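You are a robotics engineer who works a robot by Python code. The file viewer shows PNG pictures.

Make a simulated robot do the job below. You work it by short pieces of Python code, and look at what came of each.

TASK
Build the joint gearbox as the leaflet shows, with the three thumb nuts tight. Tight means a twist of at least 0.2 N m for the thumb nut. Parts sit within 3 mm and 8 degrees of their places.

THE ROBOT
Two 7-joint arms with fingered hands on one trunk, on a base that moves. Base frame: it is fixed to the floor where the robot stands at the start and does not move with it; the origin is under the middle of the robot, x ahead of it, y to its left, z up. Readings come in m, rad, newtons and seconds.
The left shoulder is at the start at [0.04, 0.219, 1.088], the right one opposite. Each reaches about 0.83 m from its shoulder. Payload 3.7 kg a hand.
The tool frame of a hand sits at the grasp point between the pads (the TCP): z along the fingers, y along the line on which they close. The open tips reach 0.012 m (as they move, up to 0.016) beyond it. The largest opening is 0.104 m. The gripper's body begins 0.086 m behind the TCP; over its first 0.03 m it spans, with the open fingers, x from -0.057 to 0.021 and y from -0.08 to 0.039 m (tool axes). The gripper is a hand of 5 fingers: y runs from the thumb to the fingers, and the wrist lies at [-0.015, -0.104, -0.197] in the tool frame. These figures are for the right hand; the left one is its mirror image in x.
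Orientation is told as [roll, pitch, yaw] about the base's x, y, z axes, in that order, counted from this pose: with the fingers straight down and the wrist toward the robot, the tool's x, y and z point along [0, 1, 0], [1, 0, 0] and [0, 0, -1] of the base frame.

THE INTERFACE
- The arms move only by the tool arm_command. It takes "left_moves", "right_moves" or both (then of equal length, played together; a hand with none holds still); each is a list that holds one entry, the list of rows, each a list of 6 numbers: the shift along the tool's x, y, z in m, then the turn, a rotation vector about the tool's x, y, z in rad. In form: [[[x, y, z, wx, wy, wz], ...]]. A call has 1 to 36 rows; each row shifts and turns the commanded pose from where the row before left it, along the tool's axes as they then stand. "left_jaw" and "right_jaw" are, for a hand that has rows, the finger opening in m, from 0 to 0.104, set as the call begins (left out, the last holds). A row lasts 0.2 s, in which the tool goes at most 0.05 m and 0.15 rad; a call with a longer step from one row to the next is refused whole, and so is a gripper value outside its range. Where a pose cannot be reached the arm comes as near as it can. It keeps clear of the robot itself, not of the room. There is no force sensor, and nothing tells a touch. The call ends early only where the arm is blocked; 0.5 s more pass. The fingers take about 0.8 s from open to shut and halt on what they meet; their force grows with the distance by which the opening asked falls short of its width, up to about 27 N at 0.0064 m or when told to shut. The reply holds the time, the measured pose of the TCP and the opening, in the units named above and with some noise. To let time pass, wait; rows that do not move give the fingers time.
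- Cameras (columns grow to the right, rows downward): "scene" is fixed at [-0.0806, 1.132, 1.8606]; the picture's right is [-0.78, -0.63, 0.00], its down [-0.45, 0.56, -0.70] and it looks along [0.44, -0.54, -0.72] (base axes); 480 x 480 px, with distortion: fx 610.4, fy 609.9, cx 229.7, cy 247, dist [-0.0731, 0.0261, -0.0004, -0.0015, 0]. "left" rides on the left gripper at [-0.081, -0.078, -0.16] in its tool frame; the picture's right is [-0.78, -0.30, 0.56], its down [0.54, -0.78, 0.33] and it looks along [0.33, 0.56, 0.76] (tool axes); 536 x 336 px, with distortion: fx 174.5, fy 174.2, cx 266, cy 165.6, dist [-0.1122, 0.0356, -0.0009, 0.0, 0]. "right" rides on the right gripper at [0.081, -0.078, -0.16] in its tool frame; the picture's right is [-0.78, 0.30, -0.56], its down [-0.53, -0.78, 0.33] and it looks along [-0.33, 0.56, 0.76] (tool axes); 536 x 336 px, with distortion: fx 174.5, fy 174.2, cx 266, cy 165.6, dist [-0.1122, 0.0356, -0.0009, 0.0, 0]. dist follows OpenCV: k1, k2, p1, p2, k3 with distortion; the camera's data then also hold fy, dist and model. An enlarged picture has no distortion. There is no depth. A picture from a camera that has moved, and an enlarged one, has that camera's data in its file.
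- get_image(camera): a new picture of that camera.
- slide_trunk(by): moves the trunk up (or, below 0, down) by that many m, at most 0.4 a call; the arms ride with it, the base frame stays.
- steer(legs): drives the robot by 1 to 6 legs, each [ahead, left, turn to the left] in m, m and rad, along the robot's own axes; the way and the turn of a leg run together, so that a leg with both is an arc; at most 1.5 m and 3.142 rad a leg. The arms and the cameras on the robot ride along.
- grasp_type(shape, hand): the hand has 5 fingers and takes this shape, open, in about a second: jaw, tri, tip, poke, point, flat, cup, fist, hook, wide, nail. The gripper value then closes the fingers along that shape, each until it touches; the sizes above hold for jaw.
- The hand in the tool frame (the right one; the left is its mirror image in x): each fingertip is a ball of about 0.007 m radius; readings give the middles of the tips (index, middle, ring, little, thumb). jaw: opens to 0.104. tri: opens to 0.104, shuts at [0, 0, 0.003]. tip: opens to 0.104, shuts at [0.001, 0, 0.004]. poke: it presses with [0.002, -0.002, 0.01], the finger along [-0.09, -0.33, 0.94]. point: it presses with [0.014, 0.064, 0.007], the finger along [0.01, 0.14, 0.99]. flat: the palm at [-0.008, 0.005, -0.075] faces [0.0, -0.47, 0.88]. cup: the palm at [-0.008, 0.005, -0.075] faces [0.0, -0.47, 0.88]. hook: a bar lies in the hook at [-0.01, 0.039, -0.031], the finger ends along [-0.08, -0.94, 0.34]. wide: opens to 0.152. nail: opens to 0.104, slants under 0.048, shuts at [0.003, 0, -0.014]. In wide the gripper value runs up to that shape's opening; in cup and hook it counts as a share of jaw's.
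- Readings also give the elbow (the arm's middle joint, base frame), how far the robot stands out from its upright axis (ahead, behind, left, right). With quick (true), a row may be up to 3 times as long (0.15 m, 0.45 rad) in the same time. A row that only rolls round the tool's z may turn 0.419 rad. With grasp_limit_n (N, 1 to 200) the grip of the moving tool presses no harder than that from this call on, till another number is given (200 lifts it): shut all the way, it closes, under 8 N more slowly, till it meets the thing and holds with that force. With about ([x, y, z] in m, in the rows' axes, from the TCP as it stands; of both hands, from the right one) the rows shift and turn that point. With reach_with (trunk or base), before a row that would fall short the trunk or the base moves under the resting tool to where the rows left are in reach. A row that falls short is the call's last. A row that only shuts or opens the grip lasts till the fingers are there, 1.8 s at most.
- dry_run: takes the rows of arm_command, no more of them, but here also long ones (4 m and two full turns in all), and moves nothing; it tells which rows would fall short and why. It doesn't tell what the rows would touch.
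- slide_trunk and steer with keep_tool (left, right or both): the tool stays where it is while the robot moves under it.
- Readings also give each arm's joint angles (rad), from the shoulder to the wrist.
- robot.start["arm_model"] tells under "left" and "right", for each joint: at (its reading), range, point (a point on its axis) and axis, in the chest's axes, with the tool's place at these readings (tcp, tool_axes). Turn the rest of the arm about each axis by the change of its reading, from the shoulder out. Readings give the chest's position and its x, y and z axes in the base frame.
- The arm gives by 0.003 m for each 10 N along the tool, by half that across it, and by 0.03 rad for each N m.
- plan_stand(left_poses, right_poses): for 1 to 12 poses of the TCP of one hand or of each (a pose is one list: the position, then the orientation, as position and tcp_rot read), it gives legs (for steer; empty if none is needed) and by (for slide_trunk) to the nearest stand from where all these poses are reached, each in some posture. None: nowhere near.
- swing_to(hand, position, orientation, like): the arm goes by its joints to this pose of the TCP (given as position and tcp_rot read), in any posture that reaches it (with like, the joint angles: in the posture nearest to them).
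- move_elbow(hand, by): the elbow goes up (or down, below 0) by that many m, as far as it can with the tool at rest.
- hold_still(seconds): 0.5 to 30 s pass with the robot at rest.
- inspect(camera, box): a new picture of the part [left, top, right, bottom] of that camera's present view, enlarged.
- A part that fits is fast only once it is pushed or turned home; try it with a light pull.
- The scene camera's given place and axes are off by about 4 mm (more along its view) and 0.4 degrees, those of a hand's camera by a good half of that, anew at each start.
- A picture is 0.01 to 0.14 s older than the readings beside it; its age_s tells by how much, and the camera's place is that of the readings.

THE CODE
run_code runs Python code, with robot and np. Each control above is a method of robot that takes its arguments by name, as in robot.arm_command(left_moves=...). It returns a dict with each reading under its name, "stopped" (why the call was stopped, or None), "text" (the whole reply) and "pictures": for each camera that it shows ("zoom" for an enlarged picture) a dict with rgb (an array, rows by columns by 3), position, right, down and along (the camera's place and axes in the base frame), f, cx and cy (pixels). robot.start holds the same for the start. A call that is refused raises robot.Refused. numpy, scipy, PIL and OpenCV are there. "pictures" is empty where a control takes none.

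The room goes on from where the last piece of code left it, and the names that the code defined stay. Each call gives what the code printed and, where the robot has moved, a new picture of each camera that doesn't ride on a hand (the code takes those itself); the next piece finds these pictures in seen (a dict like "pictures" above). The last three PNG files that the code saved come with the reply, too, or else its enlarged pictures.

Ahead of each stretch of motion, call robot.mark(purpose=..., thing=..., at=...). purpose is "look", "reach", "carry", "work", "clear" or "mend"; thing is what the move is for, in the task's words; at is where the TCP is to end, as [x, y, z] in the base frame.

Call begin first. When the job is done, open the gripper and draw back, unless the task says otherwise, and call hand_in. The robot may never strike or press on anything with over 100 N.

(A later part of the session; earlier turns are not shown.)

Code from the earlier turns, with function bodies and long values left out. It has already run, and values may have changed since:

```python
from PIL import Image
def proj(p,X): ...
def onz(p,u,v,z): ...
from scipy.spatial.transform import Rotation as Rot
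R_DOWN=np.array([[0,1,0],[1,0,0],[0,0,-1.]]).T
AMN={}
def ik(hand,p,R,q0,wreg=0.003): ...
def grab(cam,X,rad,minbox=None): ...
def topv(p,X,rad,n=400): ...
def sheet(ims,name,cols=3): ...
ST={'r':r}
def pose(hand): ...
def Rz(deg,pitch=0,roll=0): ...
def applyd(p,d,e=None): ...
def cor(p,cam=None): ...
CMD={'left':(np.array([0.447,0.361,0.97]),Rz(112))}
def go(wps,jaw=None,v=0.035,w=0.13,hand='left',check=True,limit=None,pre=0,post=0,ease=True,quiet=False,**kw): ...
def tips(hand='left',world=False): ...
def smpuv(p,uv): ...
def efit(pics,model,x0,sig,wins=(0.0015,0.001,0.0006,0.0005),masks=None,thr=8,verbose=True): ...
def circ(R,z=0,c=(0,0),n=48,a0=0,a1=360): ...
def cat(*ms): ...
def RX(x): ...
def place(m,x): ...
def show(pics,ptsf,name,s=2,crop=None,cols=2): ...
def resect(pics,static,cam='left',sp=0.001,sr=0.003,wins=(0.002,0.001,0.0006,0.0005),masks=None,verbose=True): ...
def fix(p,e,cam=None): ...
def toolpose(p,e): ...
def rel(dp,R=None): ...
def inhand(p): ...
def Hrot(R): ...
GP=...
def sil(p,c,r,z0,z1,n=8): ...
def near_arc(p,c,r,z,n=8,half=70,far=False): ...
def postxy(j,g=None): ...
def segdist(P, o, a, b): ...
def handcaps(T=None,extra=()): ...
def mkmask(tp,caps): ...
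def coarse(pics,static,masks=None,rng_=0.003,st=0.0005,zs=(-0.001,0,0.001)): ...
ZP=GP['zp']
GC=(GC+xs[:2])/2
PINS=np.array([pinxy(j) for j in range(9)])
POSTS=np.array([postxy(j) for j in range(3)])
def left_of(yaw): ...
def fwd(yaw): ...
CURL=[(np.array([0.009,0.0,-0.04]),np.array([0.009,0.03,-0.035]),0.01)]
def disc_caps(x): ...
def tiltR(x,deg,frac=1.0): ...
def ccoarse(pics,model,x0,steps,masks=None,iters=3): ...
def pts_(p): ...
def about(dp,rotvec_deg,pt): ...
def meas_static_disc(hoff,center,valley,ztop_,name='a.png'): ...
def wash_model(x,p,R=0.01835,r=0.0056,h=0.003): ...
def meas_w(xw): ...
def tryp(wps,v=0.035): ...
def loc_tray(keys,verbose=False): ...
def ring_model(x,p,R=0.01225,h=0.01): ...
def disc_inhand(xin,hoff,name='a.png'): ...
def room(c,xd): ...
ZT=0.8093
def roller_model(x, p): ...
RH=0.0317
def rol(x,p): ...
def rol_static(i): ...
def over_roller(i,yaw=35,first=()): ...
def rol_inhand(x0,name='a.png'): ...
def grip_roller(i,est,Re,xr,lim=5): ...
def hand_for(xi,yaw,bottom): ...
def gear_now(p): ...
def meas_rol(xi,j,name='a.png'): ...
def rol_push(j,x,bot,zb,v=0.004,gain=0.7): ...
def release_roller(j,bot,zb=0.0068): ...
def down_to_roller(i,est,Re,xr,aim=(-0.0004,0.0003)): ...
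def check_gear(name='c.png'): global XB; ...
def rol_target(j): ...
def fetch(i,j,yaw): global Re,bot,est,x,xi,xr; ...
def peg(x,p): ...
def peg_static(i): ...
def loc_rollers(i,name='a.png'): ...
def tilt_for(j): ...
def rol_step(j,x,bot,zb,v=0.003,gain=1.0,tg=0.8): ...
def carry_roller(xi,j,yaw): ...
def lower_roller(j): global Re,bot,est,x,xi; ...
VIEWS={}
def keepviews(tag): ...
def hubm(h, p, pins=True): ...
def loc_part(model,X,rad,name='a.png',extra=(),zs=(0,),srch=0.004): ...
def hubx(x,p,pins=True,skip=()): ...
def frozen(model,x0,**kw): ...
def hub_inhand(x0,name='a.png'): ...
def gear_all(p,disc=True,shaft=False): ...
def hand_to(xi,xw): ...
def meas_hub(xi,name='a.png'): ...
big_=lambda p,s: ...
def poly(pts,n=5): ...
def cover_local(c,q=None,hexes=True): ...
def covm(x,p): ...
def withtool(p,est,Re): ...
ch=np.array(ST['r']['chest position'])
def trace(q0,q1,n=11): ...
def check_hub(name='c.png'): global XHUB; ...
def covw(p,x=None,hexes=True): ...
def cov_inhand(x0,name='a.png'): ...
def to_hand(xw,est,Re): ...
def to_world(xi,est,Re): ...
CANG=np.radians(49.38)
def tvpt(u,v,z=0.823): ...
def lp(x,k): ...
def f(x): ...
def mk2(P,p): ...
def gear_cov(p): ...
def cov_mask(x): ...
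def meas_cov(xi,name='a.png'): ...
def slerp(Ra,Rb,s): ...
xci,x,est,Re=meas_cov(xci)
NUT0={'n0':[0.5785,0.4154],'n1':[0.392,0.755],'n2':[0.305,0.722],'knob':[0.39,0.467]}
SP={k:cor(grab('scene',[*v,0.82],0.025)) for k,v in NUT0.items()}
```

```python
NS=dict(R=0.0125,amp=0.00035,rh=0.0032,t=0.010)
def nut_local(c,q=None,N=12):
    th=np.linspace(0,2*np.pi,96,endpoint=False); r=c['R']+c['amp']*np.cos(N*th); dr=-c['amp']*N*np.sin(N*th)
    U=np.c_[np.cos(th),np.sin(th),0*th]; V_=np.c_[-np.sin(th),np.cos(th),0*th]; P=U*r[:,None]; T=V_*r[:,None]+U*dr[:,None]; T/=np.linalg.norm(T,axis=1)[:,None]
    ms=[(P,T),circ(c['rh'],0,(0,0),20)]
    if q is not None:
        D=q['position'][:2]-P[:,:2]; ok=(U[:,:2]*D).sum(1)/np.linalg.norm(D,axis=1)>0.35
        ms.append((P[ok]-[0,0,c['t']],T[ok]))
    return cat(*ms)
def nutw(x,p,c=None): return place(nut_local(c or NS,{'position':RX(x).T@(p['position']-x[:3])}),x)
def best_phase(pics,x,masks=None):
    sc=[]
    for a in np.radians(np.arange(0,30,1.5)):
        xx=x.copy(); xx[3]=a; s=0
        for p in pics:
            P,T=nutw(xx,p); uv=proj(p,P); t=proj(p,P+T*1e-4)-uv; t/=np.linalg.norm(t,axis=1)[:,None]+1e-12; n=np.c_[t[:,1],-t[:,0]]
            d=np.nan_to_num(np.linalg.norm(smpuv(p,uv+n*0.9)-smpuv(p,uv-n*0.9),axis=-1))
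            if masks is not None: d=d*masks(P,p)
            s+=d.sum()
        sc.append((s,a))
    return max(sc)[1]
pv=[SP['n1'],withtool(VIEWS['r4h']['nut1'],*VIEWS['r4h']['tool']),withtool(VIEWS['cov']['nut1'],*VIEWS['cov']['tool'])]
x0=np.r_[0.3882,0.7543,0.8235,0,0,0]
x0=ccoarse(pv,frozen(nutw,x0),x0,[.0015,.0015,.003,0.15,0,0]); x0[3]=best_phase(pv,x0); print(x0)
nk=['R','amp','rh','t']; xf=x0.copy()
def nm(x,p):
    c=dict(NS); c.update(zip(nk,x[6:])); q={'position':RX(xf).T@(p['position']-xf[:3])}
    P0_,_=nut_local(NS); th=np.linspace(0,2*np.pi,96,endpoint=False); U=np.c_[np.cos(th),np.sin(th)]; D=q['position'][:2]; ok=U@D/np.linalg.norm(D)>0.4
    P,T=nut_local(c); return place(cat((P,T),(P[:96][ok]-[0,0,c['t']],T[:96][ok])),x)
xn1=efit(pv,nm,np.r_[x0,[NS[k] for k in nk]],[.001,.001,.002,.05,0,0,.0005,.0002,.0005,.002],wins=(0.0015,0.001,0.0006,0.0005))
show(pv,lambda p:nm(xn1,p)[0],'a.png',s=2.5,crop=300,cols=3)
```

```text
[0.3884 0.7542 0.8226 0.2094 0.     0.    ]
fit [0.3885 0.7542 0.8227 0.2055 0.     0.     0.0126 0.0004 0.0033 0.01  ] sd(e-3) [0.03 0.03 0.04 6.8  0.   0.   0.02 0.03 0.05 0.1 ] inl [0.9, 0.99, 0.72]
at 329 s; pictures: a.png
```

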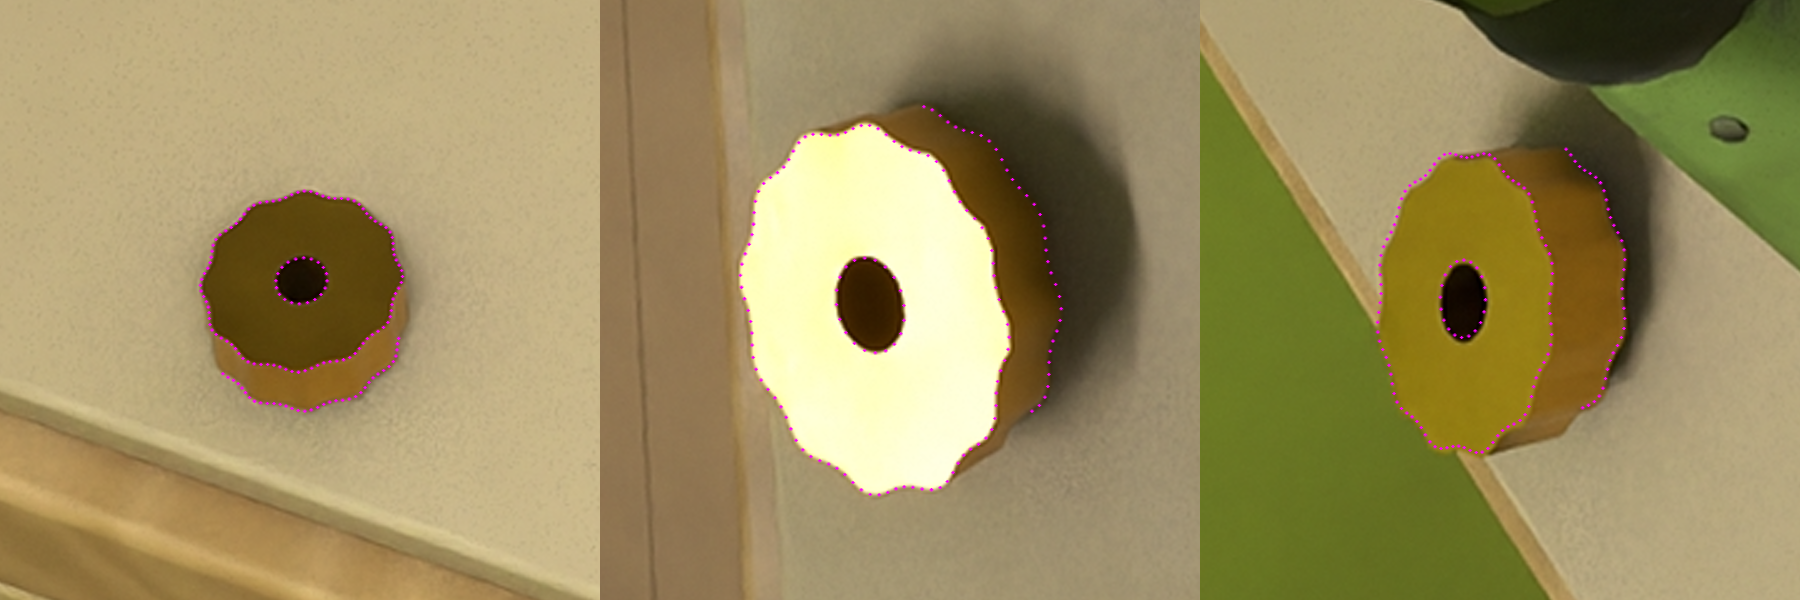

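```python
NS.update(R=0.0126,amp=0.0004,rh=0.0033,t=0.010); ZN=0.823
NUT={}
for k in('n0','n1','n2'):
    x0=np.r_[{'n0':[0.5792,0.415],'n1':[0.3884,0.7542],'n2':[0.2996,0.7188]}[k],ZN,0,0,0]; x0[3]=best_phase([SP[k]],x0)
    NUT[k]=efit([SP[k]],frozen(nutw,x0),x0,[.001,.001,0,.1,0,0],wins=(0.001,0.0006,0.0005))
print(ST['r']["left joints allow a turn about the tool's z of"])
def sweep(X,yaws,q0):
    q=np.array(q0,float); out=[]
    for y in yaws:
        b=None
        for s in(q,q+[.2,0,-.2,0,0,0,0],q-[.2,0,-.2,0,0,0,0]):
            qq,e,P=ik('left',X-ch,Rz(y),s,2e-3); mg=np.minimum(qq-AMN['left']['lo'],AMN['left']['hi']-qq).min()
            if e<2e-3 and(b is None or mg>b[0]+0.03): b=(mg,qq,P[3]+ch)
        if b is None: out.append((y,None)); continue
        q=b[1]; out.append((y,round(b[0],2),q.round(2).tolist(),b[2].round(2).tolist()))
    return out
qn=ST['r']['left_joint angles']
for nm_,P in zip('ABC',POSTS):
    print(nm_,np.round(P,4))
    for o in sweep(np.r_[P,0.92],range(-10,131,20),qn)[::-1]+sweep(np.r_[P,0.92],range(-30,-171,-20),qn): print('  ',o)
```

```text
fit [0.5791 0.415  0.823  0.256  0.     0.    ] sd(e-3) [ 0.07  0.07  0.   17.94  0.    0.  ] inl [0.67]
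fit [0.3883 0.7541 0.823  0.2068 0.     0.    ] sd(e-3) [0.04 0.04 0.   9.96 0.   0.  ] inl [0.9]
fit [0.2995 0.7188 0.823  0.2976 0.     0.    ] sd(e-3) [0.04 0.04 0.   9.38 0.   0.  ] inl [0.95]
[2.443, -2.443]
A [0.6151 0.1634]
   (130, None)
   (110, None)
   (90, np.float64(0.12), [1.83, -0.28, -2.11, 0.7, 1.78, -1.89, 2.39], [0.4, 0.27, 1.16])
   (70, np.float64(0.24), [1.87, -0.14, -2.0, 1.02, 1.59, -1.77, 2.26], [0.4, 0.31, 1.17])
   (50, np.float64(0.37), [1.93, -0.03, -2.0, 1.27, 1.49, -1.6, 2.09], [0.4, 0.34, 1.19])
   (30, np.float64(0.5), [1.88, 0.12, -1.89, 1.46, 1.28, -1.5, 1.87], [0.41, 0.39, 1.18])
   (10, np.float64(0.64), [1.88, 0.24, -1.88, 1.58, 1.21, -1.31, 1.6], [0.4, 0.43, 1.18])
   (-10, np.float64(0.77), [1.76, 0.37, -1.73, 1.63, 1.14, -1.19, 1.22], [0.4, 0.47, 1.14])
   (-30, np.float64(0.85), [1.63, 0.45, -1.55, 1.61, 1.21, -1.1, 0.73], [0.4, 0.49, 1.11])
   (-50, np.float64(0.87), [1.57, 0.46, -1.47, 1.51, 1.44, -1.03, 0.2], [0.4, 0.5, 1.09])
   (-70, np.float64(0.82), [1.5, 0.42, -1.36, 1.35, 1.67, -1.12, -0.34], [0.4, 0.48, 1.07])
   (-90, np.float64(0.74), [1.53, 0.34, -1.39, 1.13, 1.93, -1.25, -0.84], [0.41, 0.46, 1.08])
   (-110, np.float64(0.54), [1.58, 0.2, -1.46, 0.84, 2.12, -1.47, -1.29], [0.42, 0.41, 1.09])
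   (-130, np.float64(0.22), [1.6, -0.04, -1.46, 0.39, 2.12, -1.78, -1.75], [0.42, 0.34, 1.1])
   (-150, None)
   (-170, None)
B [0.6362 0.2758]
   (130, None)
   (110, np.float64(0.14), [1.87, -0.13, -2.39, 0.67, 2.05, -1.87, 2.47], [0.41, 0.32, 1.17])
   (90, np.float64(0.29), [1.95, -0.01, -2.28, 0.99, 1.85, -1.72, 2.35], [0.4, 0.35, 1.19])
   (70, np.float64(0.4), [1.98, 0.12, -2.17, 1.25, 1.62, -1.61, 2.21], [0.4, 0.39, 1.2])
   (50, np.float64(0.49), [1.96, 0.26, -2.05, 1.45, 1.4, -1.52, 2.01], [0.4, 0.44, 1.2])
   (30, np.float64(0.59), [1.89, 0.42, -1.93, 1.59, 1.21, -1.42, 1.74], [0.39, 0.48, 1.18])
   (10, np.float64(0.7), [1.79, 0.56, -1.77, 1.67, 1.11, -1.3, 1.38], [0.38, 0.52, 1.14])
   (-10, np.float64(0.83), [1.65, 0.66, -1.59, 1.68, 1.13, -1.18, 0.95], [0.37, 0.55, 1.11])
   (-30, np.float64(0.9), [1.6, 0.7, -1.51, 1.61, 1.33, -1.05, 0.45], [0.36, 0.56, 1.1])
   (-50, np.float64(1.01), [1.62, 0.69, -1.55, 1.48, 1.67, -0.98, -0.1], [0.36, 0.56, 1.1])
   (-70, np.float64(0.87), [1.55, 0.63, -1.44, 1.29, 1.88, -1.14, -0.62], [0.37, 0.54, 1.09])
   (-90, np.float64(0.68), [1.59, 0.52, -1.5, 1.05, 2.11, -1.33, -1.09], [0.39, 0.51, 1.09])
   (-110, np.float64(0.43), [1.63, 0.35, -1.6, 0.74, 2.26, -1.58, -1.52], [0.41, 0.46, 1.11])
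   (-130, np.float64(0.07), [1.62, 0.04, -1.63, 0.17, 2.22, -1.94, -2.02], [0.42, 0.36, 1.1])
   (-150, None)
   (-170, None)
C [0.5283 0.2379]
   (130, None)
   (110, np.float64(0.12), [2.12, -0.05, -2.33, 1.32, 2.23, -1.71, 2.88], [0.38, 0.34, 1.24])
   (90, np.float64(0.27), [2.11, 0.03, -2.21, 1.5, 1.97, -1.68, 2.74], [0.38, 0.36, 1.24])
   (70, np.float64(0.34), [2.08, 0.14, -2.1, 1.67, 1.72, -1.66, 2.57], [0.38, 0.4, 1.23])
   (50, np.float64(0.36), [2.03, 0.26, -1.99, 1.84, 1.47, -1.64, 2.35], [0.39, 0.44, 1.22])
   (30, np.float64(0.41), [1.94, 0.41, -1.88, 1.97, 1.25, -1.6, 2.07], [0.38, 0.48, 1.19])
   (10, np.float64(0.45), [1.82, 0.56, -1.75, 2.06, 1.1, -1.51, 1.72], [0.38, 0.52, 1.15])
   (-10, np.float64(0.42), [1.68, 0.69, -1.59, 2.09, 1.05, -1.37, 1.3], [0.36, 0.56, 1.12])
   (-30, np.float64(0.46), [1.66, 0.77, -1.57, 2.06, 1.18, -1.14, 0.86], [0.34, 0.58, 1.11])
   (-50, np.float64(0.55), [1.61, 0.81, -1.52, 1.96, 1.43, -1.01, 0.34], [0.34, 0.59, 1.1])
   (-70, np.float64(0.69), [1.53, 0.79, -1.43, 1.83, 1.7, -1.06, -0.21], [0.34, 0.58, 1.08])
   (-90, np.float64(0.85), [1.58, 0.72, -1.49, 1.66, 1.99, -1.14, -0.7], [0.35, 0.57, 1.09])
   (-110, np.float64(0.64), [1.55, 0.62, -1.44, 1.48, 2.11, -1.37, -1.08], [0.37, 0.54, 1.08])
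   (-130, np.float64(0.47), [1.62, 0.5, -1.56, 1.31, 2.25, -1.54, -1.45], [0.39, 0.51, 1.1])
   (-150, np.float64(0.3), [1.69, 0.38, -1.69, 1.16, 2.33, -1.71, -1.8], [0.4, 0.47, 1.12])
   (-170, np.float64(0.16), [1.76, 0.25, -1.83, 1.06, 2.37, -1.85, -2.15], [0.41, 0.43, 1.14])
at 329 s; pictures: none, as the robot has not moved
```

```python
robot.mark(purpose='clear',thing='grey cover',at=[0.593,0.24,0.95])
go([],jaw=0.058,post=2,quiet=True); print(tips()[[0,4]])
xa=cov_inhand(xci+[0,0,-0.0035,0,0,0],'b.png')
X=NUT['n0'][:3].copy(); robot.mark(purpose='reach',thing='thumb nut',at=[float(v) for v in X])
p,R=CMD['left']; mid=0.5*p+0.5*X; mid[2]=0.958
go([rel([0,0,0.02]),rel([0,0.008,0.048]),(mid,Rz(0)),(X+[0,-0.008,0.08],Rz(8)),(X+[0,0,0.03],Rz(8))],v=0.034)
ST['r']=robot.grasp_type(shape='tri',hand='left')
def check_cov(name='c.png',cams=('right','scene')):
    global XCOV
    x0=np.r_[GC,ZP+0.0414,CANG,0,0]; mk=cov_mask(x0); ps=[]
    for cam in cams:
        p=grab(cam,[GC[0],GC[1],0.89],0.075); d=coarse([cor(p)],gear_cov,mk,0.0025,zs=(-0.001,0,0.001)); pre=applyd(p,np.zeros(6),np.r_[-d,0,0,0])
        e=resect([pre],gear_cov,cam,sp=0.001,sr=0.002 if cam=='right' else 0.0003,wins=(0.001,0.0007,0.0005),masks=mk,verbose=False); e[:3]-=d; ps.append(fix(p,e)); print(cam,(e*1000).round(1))
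    XCOV=efit(ps,frozen(lambda x,q:covw(q,x),x0),x0,[.001,.001,.002,.02,.02,.02],wins=(0.0015,0.001,0.0006,0.0005)); print('cover',((XCOV[:2]-GC)*1000).round(2),round((XCOV[2]-ZP)*1000,2),round(np.degrees(XCOV[3]-CANG),2),np.degrees(XCOV[4:]).round(2))
    show(ps,lambda p:covw(p,XCOV)[0],name,s=1.7,cols=2); return ps
_=check_cov()
est,Re,e=loc_part(lambda p:nutw(NUT['n0'],p),X,0.03)
```

```text
[[ 0.0005  0.0362  0.0042]
 [ 0.0009 -0.0361  0.0032]]
fit [ 0.0001  0.0007 -0.002   1.0439 -0.0095 -0.0046] sd(e-3) [0.1  0.12 0.25 3.11 7.   5.41] inl [0.38]
in hand mm [ 0.1   0.72 -2.04] deg [59.81 -0.55 -0.27]
t 333.5 n 10 stop None pos [0.58   0.4167 0.8527] err mm [ 0.9  1.7 -0.3] rot err [ 0.07  0.3  -0.04] w 0.0582 q [ 1.52  1.03 -1.65  1.94  0.9  -1.19  1.21]
right [-0.9  1.3 -1.1 -0.2 -0.5 -0.5]
scene [-1.2  1.8  1.6 -0.1 -0.  -0. ]
fit [ 0.5929  0.2257  0.9008  0.852  -0.0002 -0.0007] sd(e-3) [0.05 0.06 0.04 1.11 1.13 1.12] inl [0.51, 0.5]
cover [-0.27 -0.04] 41.98 -0.56 [-0.01 -0.04]
fit [ 0.0003  0.0002 -0.0002  0.0002  0.0001 -0.0002] sd(e-3) [0.41 0.41 0.46 1.85 1.86 1.93] inl [0.91]
true [0.5799 0.4155 0.8513] true-cmd [ 0.7  0.5 -1.7] rot [-0.    0.2  -0.14]
at 335 s; pictures: scene, b.png, c.png, a.png
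```

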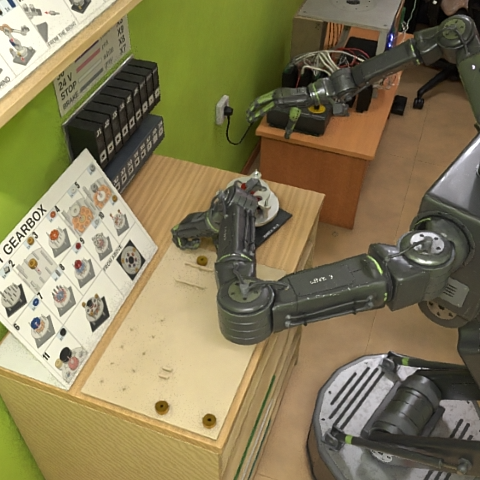

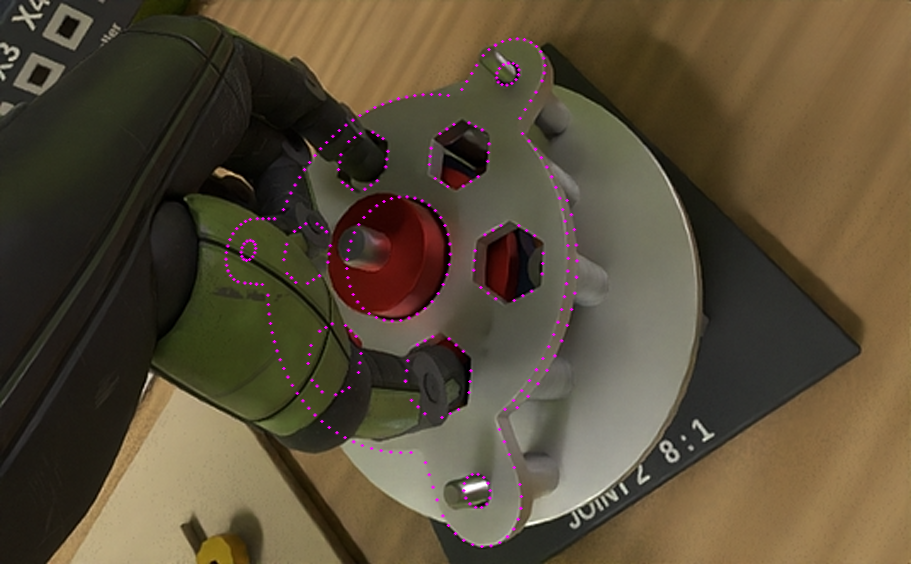

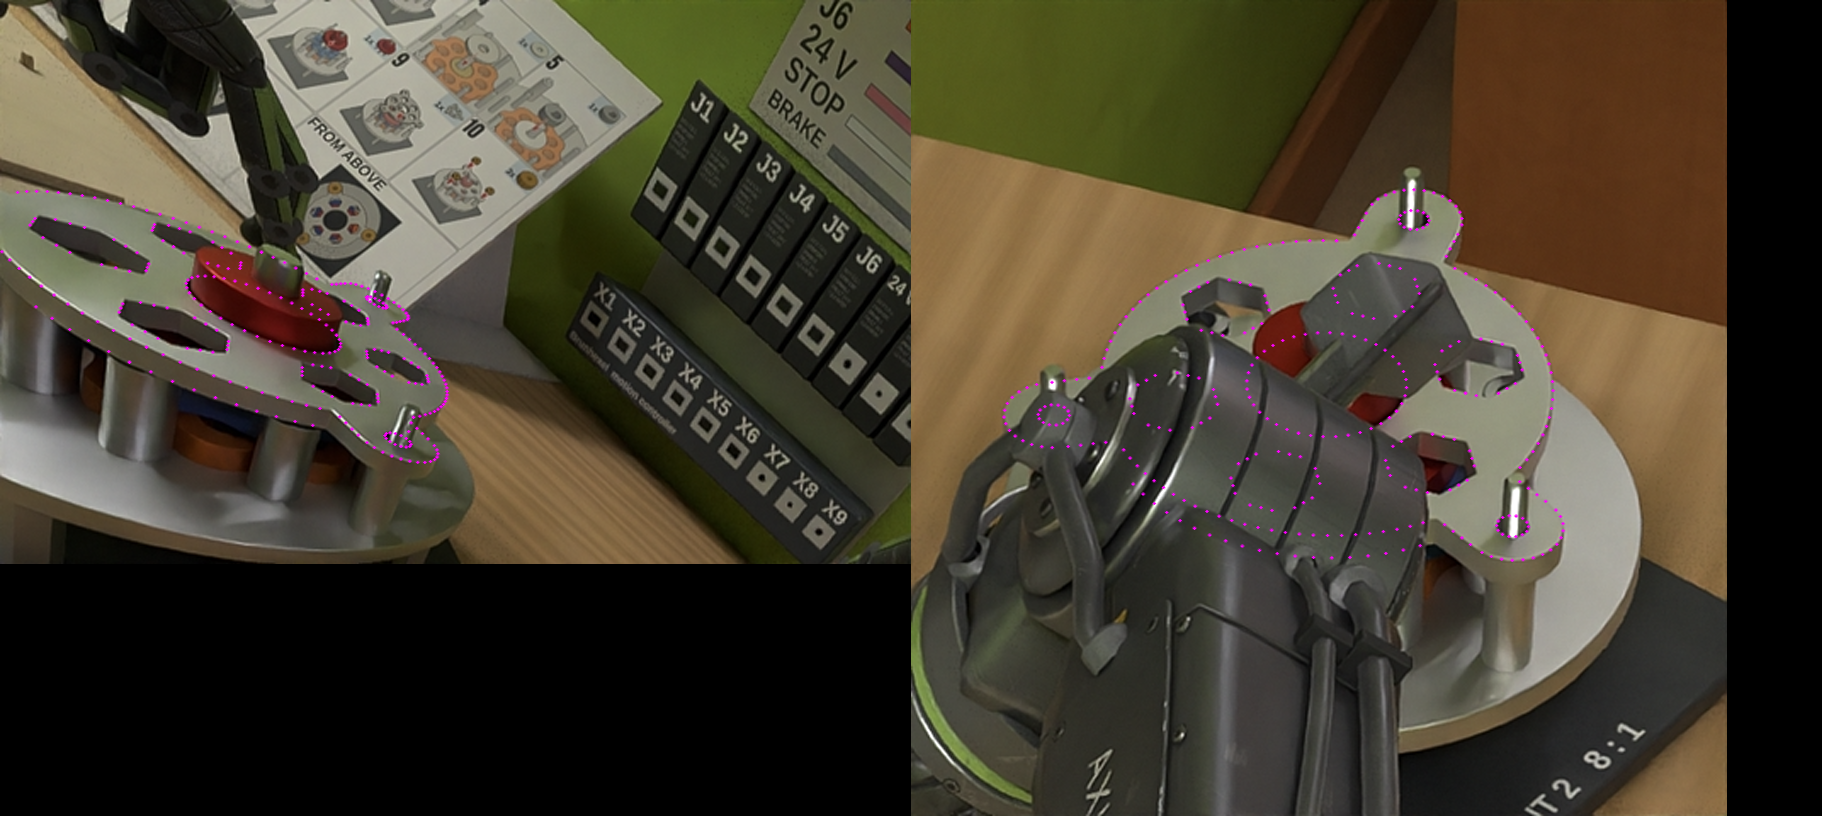

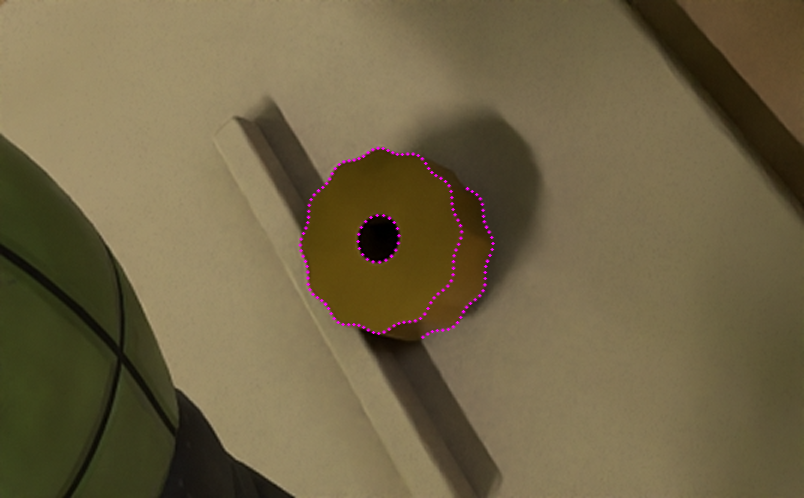

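```python
p=fix(grab('left',X,0.03),e)
for uv in[(238,116),(350,325),(445,495),(215,135),(410,495)]:
    for hz in(0.005,0.006):
        Q=onz(p,uv[0]/1.5,uv[1]/1.5,ZT+hz); d=Q[:2]-X[:2]; print(uv,hz,'along',round(d@fwd(18)[:2]*1000,1),'left',round(d@left_of(18)[:2]*1000,1),end=' | ')
    print()
Image.fromarray(topv(p,[X[0],X[1],ZT+0.006],0.04,800).astype(np.uint8)).save('a.png'); print(np.degrees(NUT['n0'][3]))
```

```text
(238, 116) 0.005 along 36.2 left 12.8 | (238, 116) 0.006 along 35.6 left 12.4 | 
(350, 325) 0.005 along -3.6 left 13.8 | (350, 325) 0.006 along -4.1 left 13.4 | 
(445, 495) 0.005 along -31.0 left 13.9 | (445, 495) 0.006 along -31.3 left 13.5 | 
(215, 135) 0.005 along 36.5 left 18.0 | (215, 135) 0.006 along 35.8 left 17.5 | 
(410, 495) 0.005 along -28.2 left 18.4 | (410, 495) 0.006 along -28.5 left 18.0 | 
14.665423234415318
at 335 s; pictures: a.png
```

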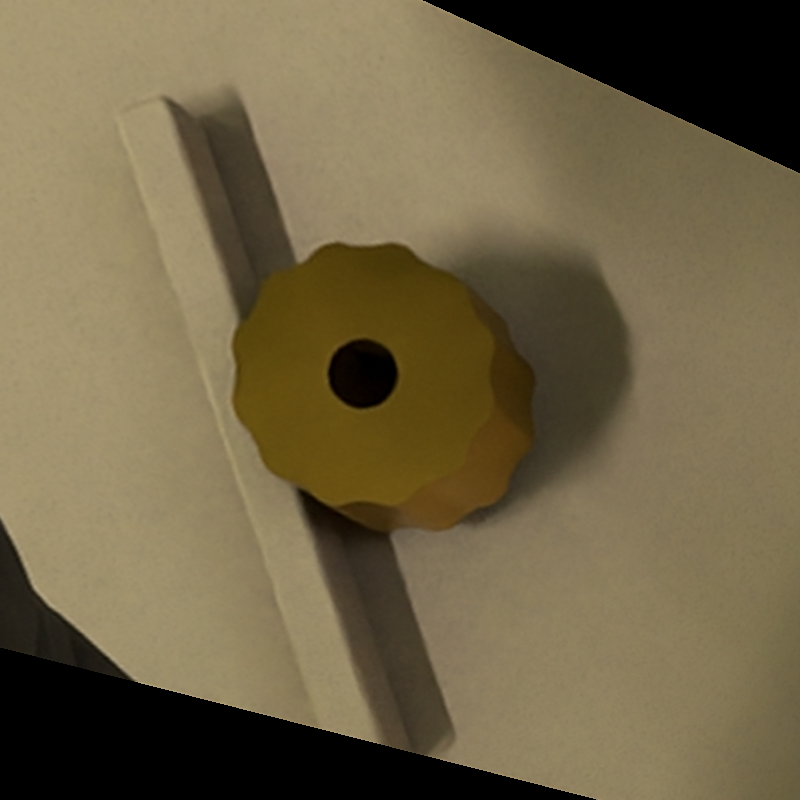

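```python
def nut_inhand(x0,name='a.png',quiet=False):
    p=inhand(cor(grab('left',pose('left')[0]+[0,0,-0.004],0.03))); mk=mkmask((np.zeros(3),R_DOWN),handcaps())
    m0=lambda x,q:nutw(x,q)
    hole=lambda x,q:place(cat(circ(NS['rh'],0,(0,0),24),circ(NS['R'],0,(0,0),40,-170,-10) if False else circ(NS['rh'],0,(0,0),24)),np.r_[x[:3],0,0,0])
    x1=x0.copy(); x1[3]=best_phase([p],x1,mk); x1=ccoarse([p],frozen(m0,x1),x1,[.0006,.0006,.0006,0.04,0,0]); x1[3]=best_phase([p],x1,mk)
    x=efit([p],frozen(m0,x1),x1,[.001,.001,.001,.08,.03,.03],wins=(0.001,0.0006,0.0005),masks=mk,verbose=not quiet)
    print('nut in hand mm',(x[:3]*1000).round(2),'phase',round(np.degrees(x[3])%30,1),'tilt',np.degrees(x[4:]).round(1)); show([p],lambda q:m0(x,q)[0],name,s=1.7); return x
off=0.7*(est-CMD['left'][0])+0.3*np.array([0.0003,-0.0005,-0.0015]); TG=X+[0,0,-0.0003]
go([(TG-off,Rz(4))],jaw=0.035,v=0.011,post=1); print(tips()[[0,1,4]])
xn=nut_inhand(to_hand(NUT['n0'],*pose('left')))
```

```text
t 336.1 n 5 stop None pos [0.5775 0.4163 0.8238] err mm [-1.   1.5 -0.5] rot err [ 0.09  0.41 -0.05] w 0.0385 q [ 1.44  1.04 -1.63  1.93  0.86 -1.1   1.15]
[[-0.0078  0.0218  0.0045]
 [ 0.0083  0.0218  0.0024]
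 [-0.0008 -0.0321  0.0033]]
fit [ 0.0021  0.0005  0.0006  0.1851 -0.0029 -0.0093] sd(e-3) [ 0.19  0.21  0.42 12.1  10.78  9.99] inl [0.75]
nut in hand mm [2.09 0.46 0.61] phase 10.6 tilt [-0.2 -0.5]
at 336 s; pictures: scene, a.png
```

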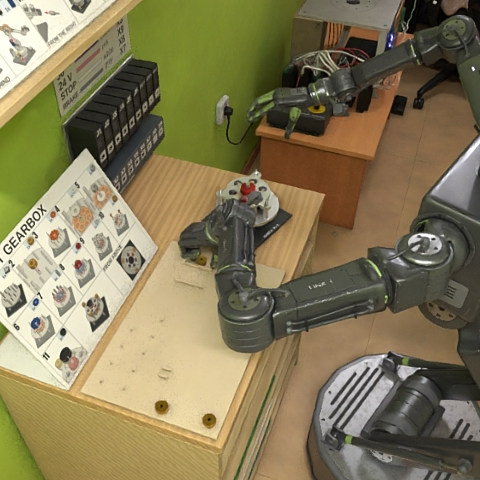

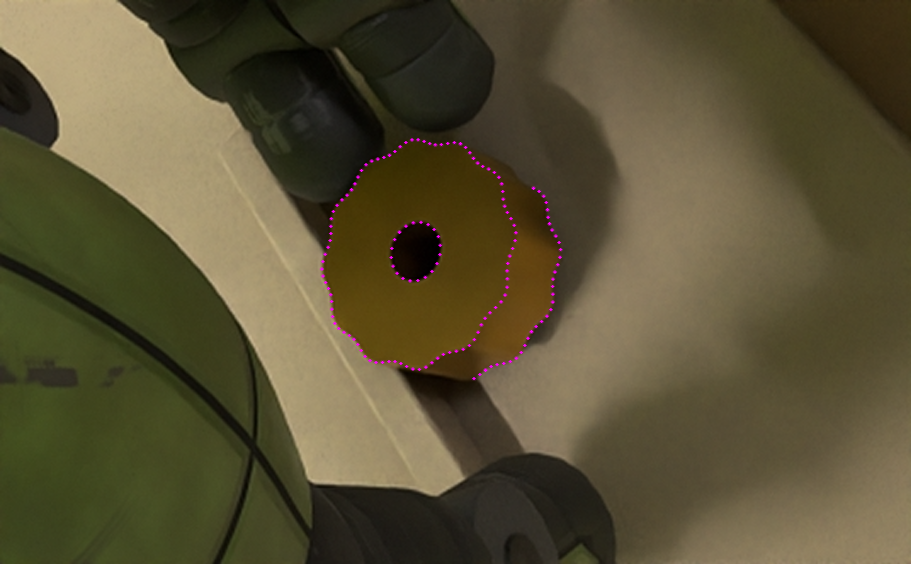

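```python
H=Hrot(CMD['left'][1])
go([rel(H@[0.0018,0.0002,0.0007],Rz(9))],v=0.004,post=1); print(tips()[[0,1,4]]); xn=nut_inhand(xn+[-0.0018,-0.0002,-0.0007,-0.087,0,0])
```

```text
t 337.1 n 2 stop None pos [0.5809 0.4162 0.8255] err mm [0.6 1.  0.5] rot err [ 0.24 -0.08 -0.06] w 0.035 q [ 1.43  1.02 -1.62  1.93  0.82 -1.18  1.25]
[[-0.0085  0.0254  0.0044]
 [ 0.0087  0.0247  0.0048]
 [ 0.0005 -0.0266  0.0027]]
fit [ 0.0001  0.0001 -0.0005  0.1593 -0.0045 -0.0018] sd(e-3) [ 0.19  0.21  0.41 11.08 10.46  8.99] inl [0.79]
nut in hand mm [ 0.08  0.07 -0.5 ] phase 9.1 tilt [-0.3 -0.1]
at 337 s; pictures: scene, a.png
```

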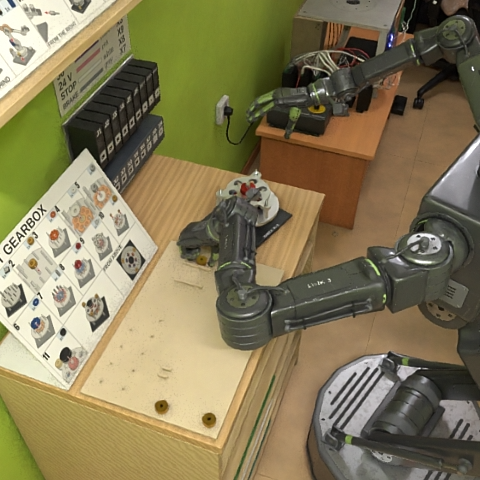

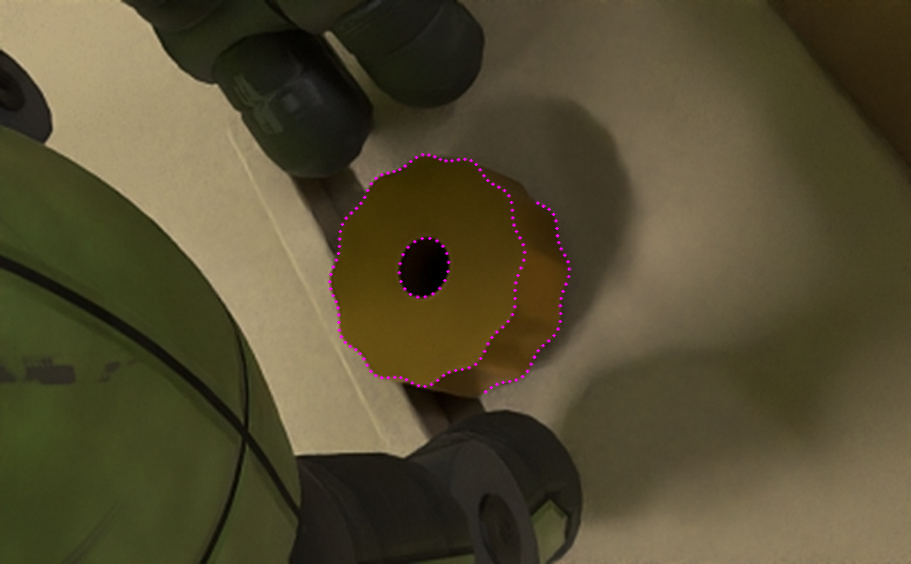

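```python
go([rel([0,0,-0.0006])],jaw=0.0,limit=8,post=2); print(tips()[[0,1,4]]); xn=nut_inhand(xn,'b.png')
robot.mark(purpose='carry',thing='thumb nut',at=[float(POSTS[0][0]),float(POSTS[0][1]),0.93])
go([rel([0,-0.0005,0.006]),rel([0,-0.003,0.02])],v=0.008); print(tips()[[0,1,4]]); xn=nut_inhand(xn)
```

```text
t 338.6 n 3 stop None pos [0.5808 0.4159 0.825 ] err mm [0.5 0.7 0.6] rot err [ 0.24 -0.08 -0.06] w 0.0196 q [ 1.43  1.02 -1.62  1.93  0.82 -1.18  1.25]
[[-0.0078  0.0138  0.0032]
 [ 0.0074  0.0156  0.0028]
 [ 0.     -0.0175  0.0024]]
fit [-0.0001  0.0008 -0.      0.1528 -0.0314  0.0022] sd(e-3) [ 0.27  0.27  0.55 19.98 10.86 18.28] inl [0.39]
nut in hand mm [-0.12  0.82 -0.04] phase 8.8 tilt [-1.8  0.1]
t 339.8 n 4 stop None pos [0.5801 0.4137 0.8448] err mm [-0.2  1.5  0.4] rot err [ 0.24 -0.08 -0.06] w 0.0188 q [ 1.46  1.02 -1.6   1.95  0.86 -1.22  1.23]
[[-0.0084  0.0144  0.0038]
 [ 0.0074  0.0156  0.0028]
 [ 0.     -0.0175  0.0024]]
fit [-0.0002  0.0008 -0.0001  0.1429 -0.012   0.003 ] sd(e-3) [ 0.25  0.25  0.53 20.44 13.3  20.49] inl [0.35]
nut in hand mm [-0.2   0.83 -0.07] phase 8.2 tilt [-0.7  0.2]
at 340 s; pictures: scene, b.png, a.png
```

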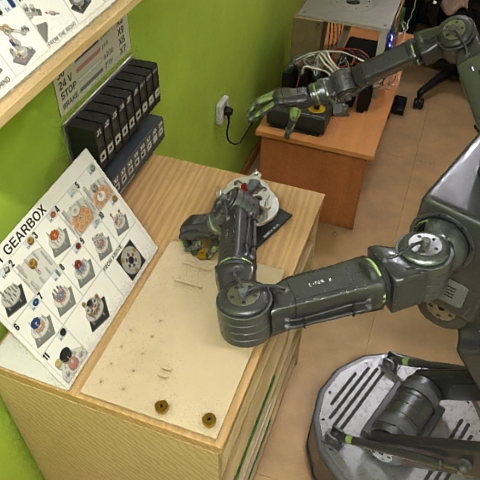

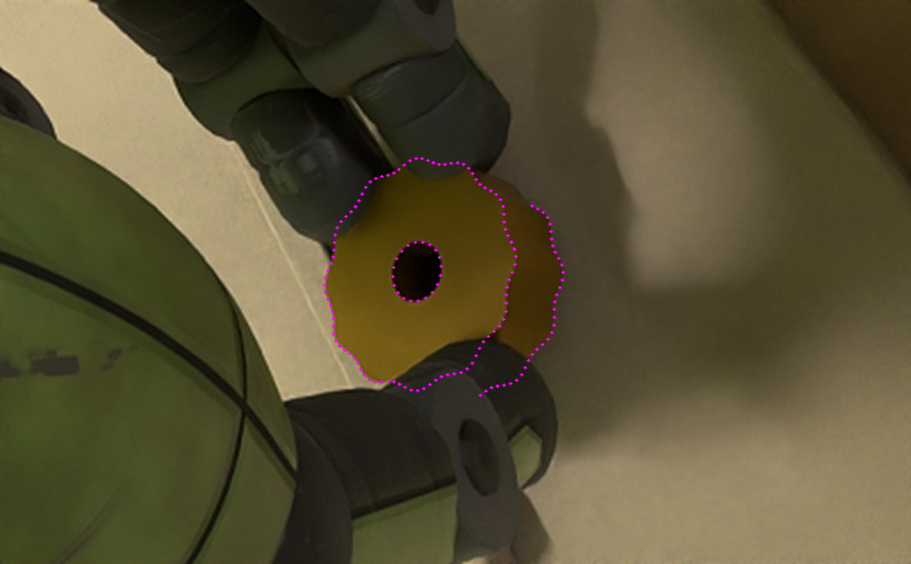

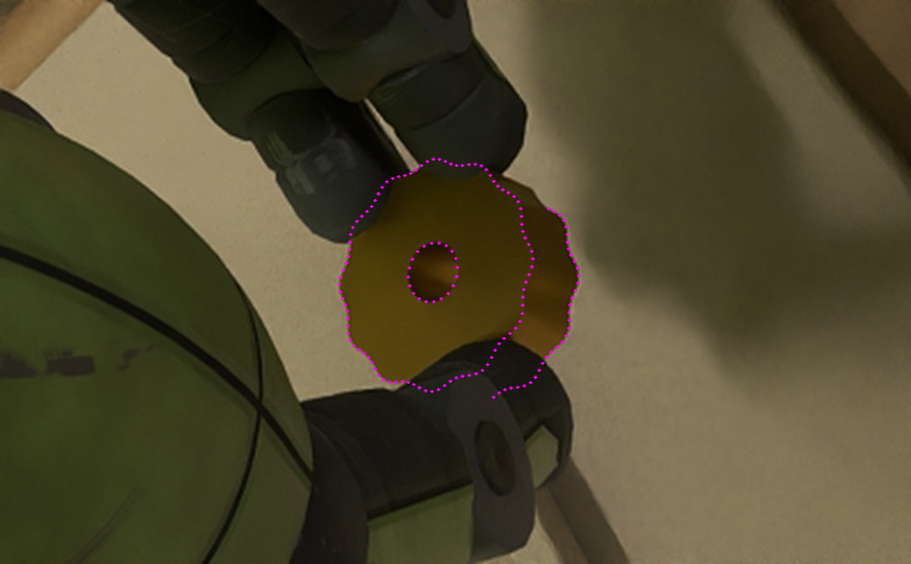

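```python
ZST=ZP+GP['hs']; NH=0.014; XCOV=np.r_[XCOV[:2],ZP+0.0417,XCOV[3],0,0]
def gear_done(p,skip=()):
    "static features once the cover is on"
    g=GP; z=g['zp']; ms=[circ(g['Rpl'],z,GC,120)]
    for j in range(3):
        q=postxy(j,g); ms+=[sil(p,q,g['rq'],z+0.002,z+g['hq']-0.001,9),near_arc(p,q,g['rq'],z,6)]
    d=p['position'][:2]-GC; d/=np.linalg.norm(d)
    for j in range(9):
        if (PINS[j]-GC)@d>0.025: ms+=[sil(p,PINS[j],0.007,z+0.002,z+RH-0.002,6),near_arc(p,PINS[j],0.007,z,5)]
    P,T=cat(*ms); ok=cov_mask(XCOV)(P,p); ms=[(P[ok],T[ok])]
    P,T=covw(p,XCOV); ok=segdist(P,p['position'],np.r_[GC,ZP+0.04],np.r_[GC,ZP+0.048])>0.0205
    for j in NUTS_ON: ok&=segdist(P,p['position'],np.r_[POSTS[j],ZP+0.045],np.r_[POSTS[j],ZP+0.06])>0.015
    ms.append((P[ok],T[ok]))
    for j in range(3):
        if j not in NUTS_ON and j not in skip: ms+=[sil(p,POSTS[j],0.003,z+0.044,z+0.054,5)]
    return cat(*ms)
NUTS_ON=[]
def loc_done(extra=(),cams=('left','right'),quiet=False):
    mk=mkmask(pose('left'),handcaps(extra=CURL+list(extra))); out={}
    for cam in cams:
        p=grab(cam,[GC[0]+(0.01 if cam=='right' else 0),GC[1],0.89],0.085 if cam=='left' else 0.07); d=coarse([cor(p)],gear_done,mk,0.0035,zs=(-0.0015,0,0.0015)); pre=applyd(p,np.zeros(6),np.r_[-d,0,0,0])
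        e=resect([pre],gear_done,cam,sp=0.0015,sr=0.003,wins=(0.001,0.0007,0.0005),masks=mk,verbose=False); e[:3]-=d; out[cam]=e; out[cam+'pic']=fix(p,e)
        if cam=='left':
            est,Re=toolpose(p,e); out['tool']=(est,Re)
            if not quiet: print('true',est.round(4),'true-cmd mm',((est-CMD['left'][0])*1000).round(1),'rot',np.degrees(Rot.from_matrix(Re@CMD['left'][1].T).as_rotvec()).round(2),'true-read',((est-pose('left')[0])*1000).round(1))
    out['mk']=mk; return out
def meas_nut(xi,j,name='a.png',world=None,right=True,sig=None):
    g=loc_done([(np.array([0,0,0.002]),np.array([0,0,0.008]),0.014)],cams=('left','right') if right else ('left',)); est,Re=g['tool']
    x0=to_world(xi,est,Re) if world is None else world.copy(); c=x0[:3]-[0,0,0.008]
    ps=[fix(grab(cam,c,0.024),g[cam]) for cam in(('left','right') if right else ('left',))]; mk=mkmask((est,Re),handcaps())
    m0=lambda x,q:nutw(x,q); x0[3]=x0[3]+((best_phase(ps,x0,mk)-x0[3]+np.pi/12)%(np.pi/6)-np.pi/12)
    x=efit(ps,frozen(m0,x0),x0,sig or [.001,.001,.001,.08,.03,.03],wins=(0.0012,0.0008,0.0005,0.0005),masks=mk); bot=x[:3]+RX(x)@[0,0,-NH]; xn=to_hand(x,est,Re)
    print('bottom-stud mm',((bot[:2]-POSTS[j])*1000).round(2),'top-stud',((x[:2]-POSTS[j])*1000).round(2),'top over plate',round((x[2]-ZP)*1000,2),'phase',round(np.degrees(x[3])%30,1),'tilt',np.degrees(x[4:]).round(1),'| in hand',(xn[:3]*1000).round(2),round(np.degrees(xn[3])%30,1),np.degrees(xn[4:]).round(1))
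    show(ps,lambda p:np.vstack([m0(x,p)[0],circ(0.002,ZST,POSTS[j],12)[0]]),name,s=1.8); return xn,x,bot,est,Re
j=0; xi=np.r_[xn[:4],xn[4:]*0.5]
hov,Rp=hand_to(xi,np.r_[POSTS[j],ZST+NH+0.005,xi[3]+np.radians(9),0,0]); p,R=CMD['left']; OFFN=np.array([0.0006,0.0007,0.0013])
m1=0.92*p+0.08*hov; m1[2]=0.91; m2=0.55*p+0.45*hov; m2[2]=0.968; m3=0.1*p+0.9*hov; m3[2]=0.966
go([(m1,R),(m2,Rp),(m3,Rp),(hov+OFFN+[0,0,0.014],Rp),(hov+OFFN,Rp)],v=0.03,post=2)
xi,x,bot,est,Re=meas_nut(xi,j)
```

```text
t 343.7 n 15 stop None pos [0.6156 0.1639 0.9343] err mm [-0.4  0.5 -1. ] rot err [-0.05 -0.04 -0.06] w 0.0179 q [ 1.65  0.27 -1.54  1.57  1.   -1.54  1.45]
true [0.6154 0.1625 0.9328] true-cmd mm [-0.6 -0.9 -2.5] rot [ 0.03 -0.15 -0.1 ] true-read [-0.2 -1.4 -1.5]
fit [ 0.615   0.1633  0.9328  0.2903  0.0031 -0.0022] sd(e-3) [ 0.09  0.08  0.08 16.39  5.16 13.2 ] inl [0.4, 0.28]
bottom-stud mm [-0.04 -0.06] top-stud [-0.07 -0.1 ] top over plate 74.0 phase 16.6 tilt [ 0.2 -0.1] | in hand [-0.25  0.93 -0.06] 7.7 [-0.2  0.1]
at 344 s; pictures: scene, a.png
```

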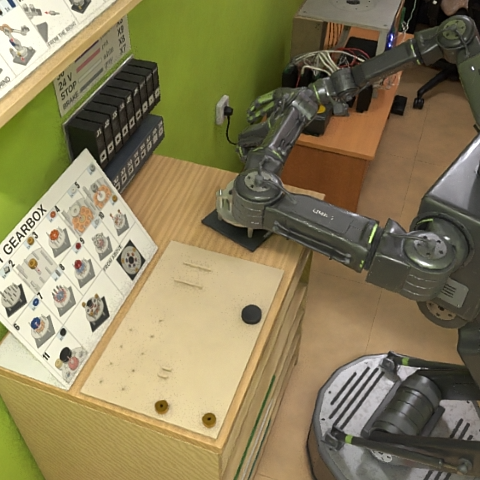

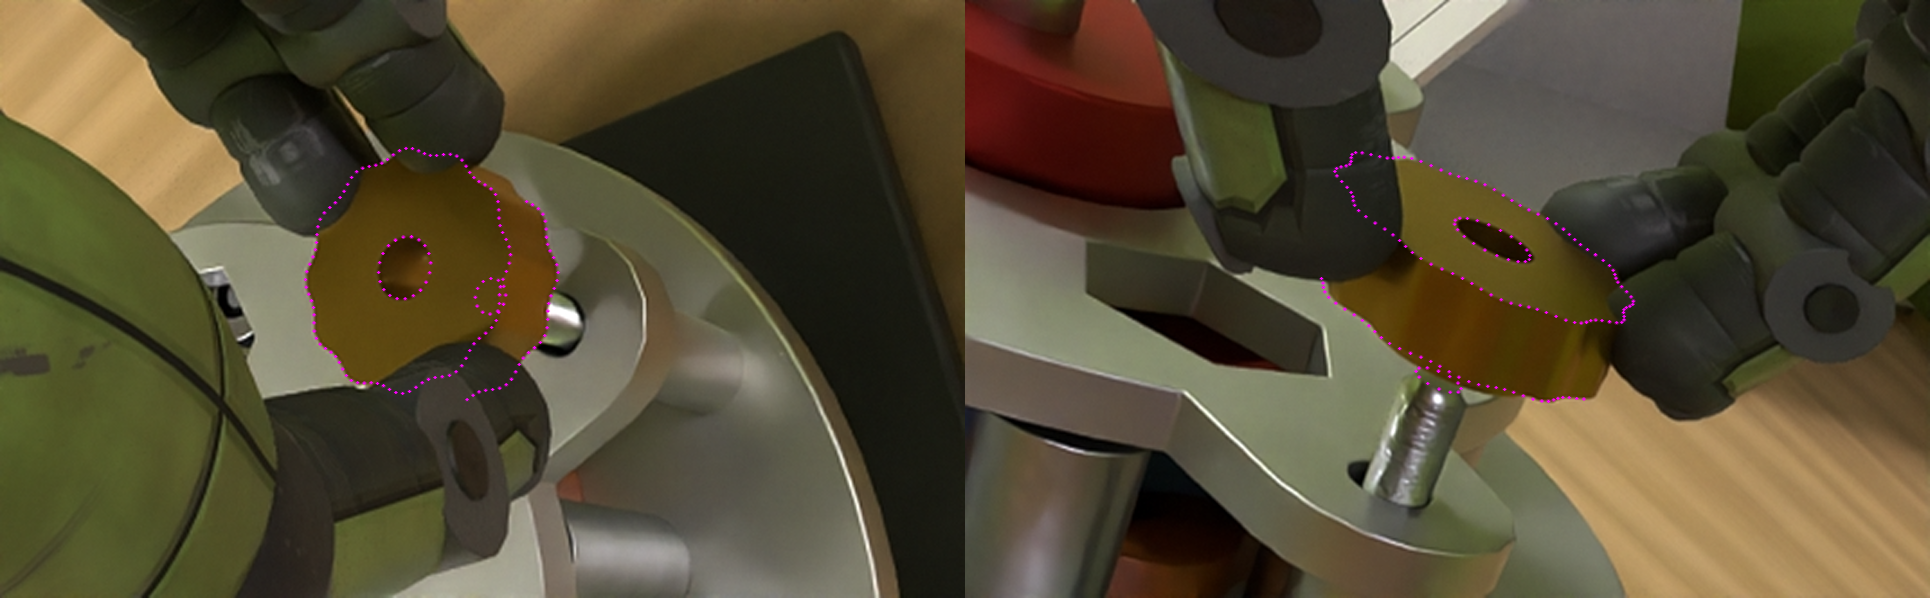

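```python
go([rel([0,0,-0.0065])],v=0.003,post=1); xi,x,bot,est,Re=meas_nut(xi,j)
```

```text
t 345.1 n 5 stop None pos [0.6157 0.1642 0.9284] err mm [-0.3  0.8 -0.4] rot err [-0.06  0.02 -0.06] w 0.018 q [ 1.64  0.27 -1.55  1.57  0.99 -1.54  1.45]
true [0.6157 0.163  0.9265] true-cmd mm [-0.3 -0.4 -2.3] rot [ 0.02 -0.06 -0.09] true-read [ 0.  -1.2 -1.9]
fit [ 0.6152  0.164   0.9264  0.2868 -0.0152  0.005 ] sd(e-3) [ 0.09  0.08  0.08 16.9   4.82 12.65] inl [0.43, 0.32]
bottom-stud mm [-0.    0.32] top-stud [0.07 0.53] top over plate 67.65 phase 16.4 tilt [-0.9  0.3] | in hand [-0.42  1.06 -0.09] 7.5 [-1.2  0.6]
at 345 s; pictures: scene, a.png
```

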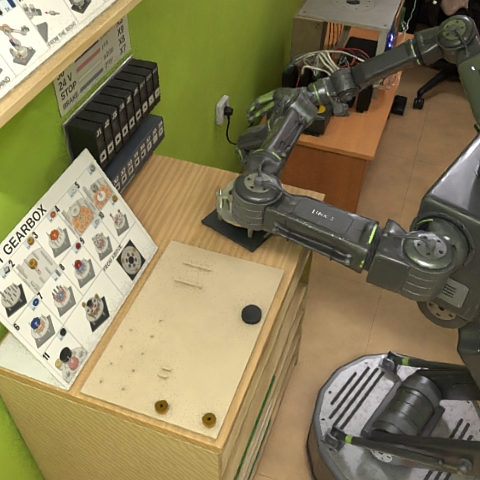

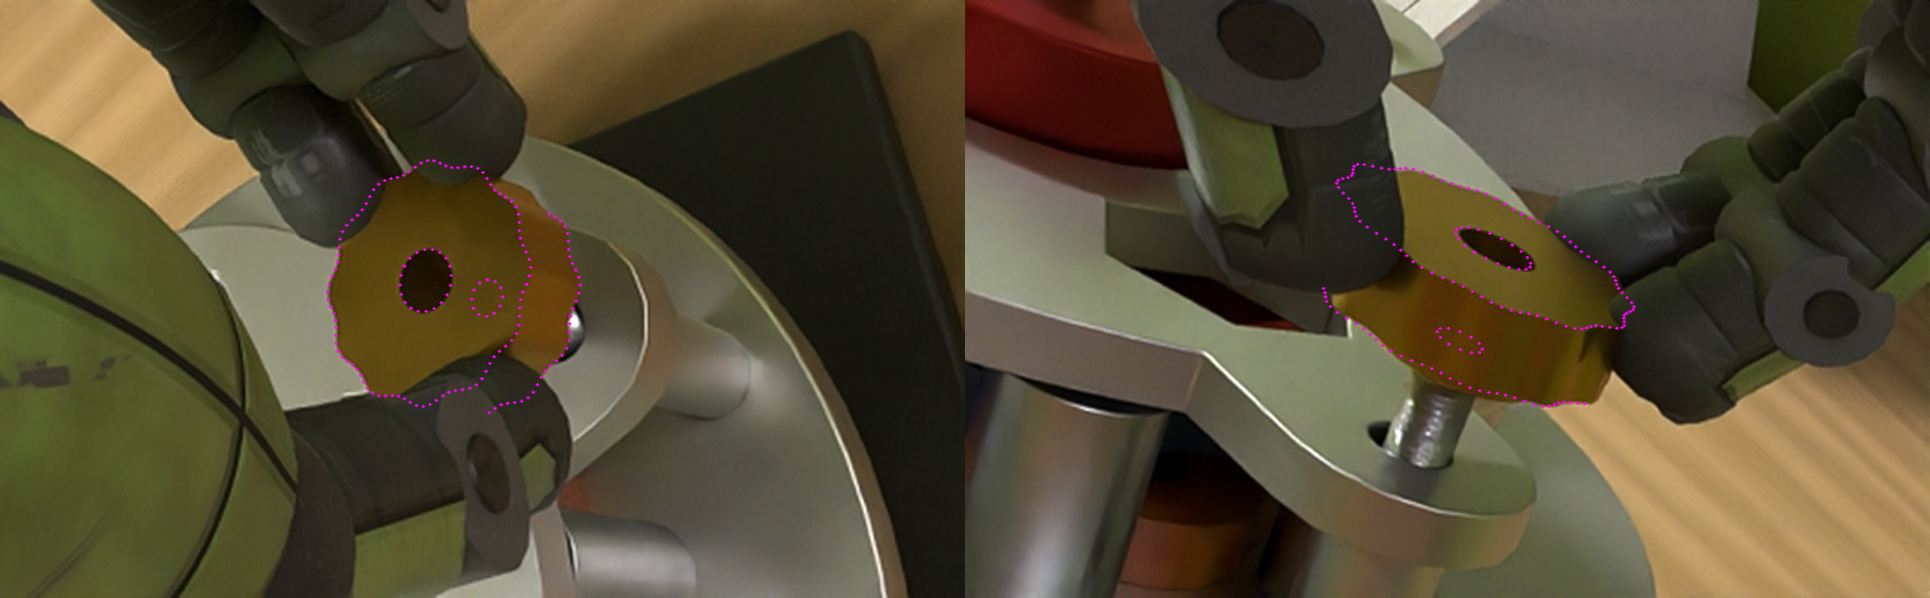

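```python
go([rel([0,-0.0004,-0.0035])],v=0.002,post=1); xi,x,bot,est,Re=meas_nut(xi,j)
```

```text
t 346.0 n 3 stop None pos [0.6162 0.1644 0.9249] err mm [ 0.2  1.4 -0.4] rot err [-0.05 -0.04 -0.06] w 0.0179 q [ 1.63  0.27 -1.55  1.57  0.98 -1.53  1.46]
true [0.616  0.1625 0.9231] true-cmd mm [-0.  -0.4 -2.2] rot [ 0.12 -0.08 -0.13] true-read [-0.2 -1.9 -1.8]
fit [ 0.6152  0.1634  0.9233  0.2836 -0.0108  0.0001] sd(e-3) [ 0.09  0.09  0.09 16.69  5.19 12.88] inl [0.41, 0.3]
bottom-stud mm [ 0.1  -0.21] top-stud [ 0.1  -0.06] top over plate 64.49 phase 16.2 tilt [-0.6  0. ] | in hand [-0.65  0.99  0.13] 7.4 [-1.1  0.3]
at 346 s; pictures: scene, a.png
```

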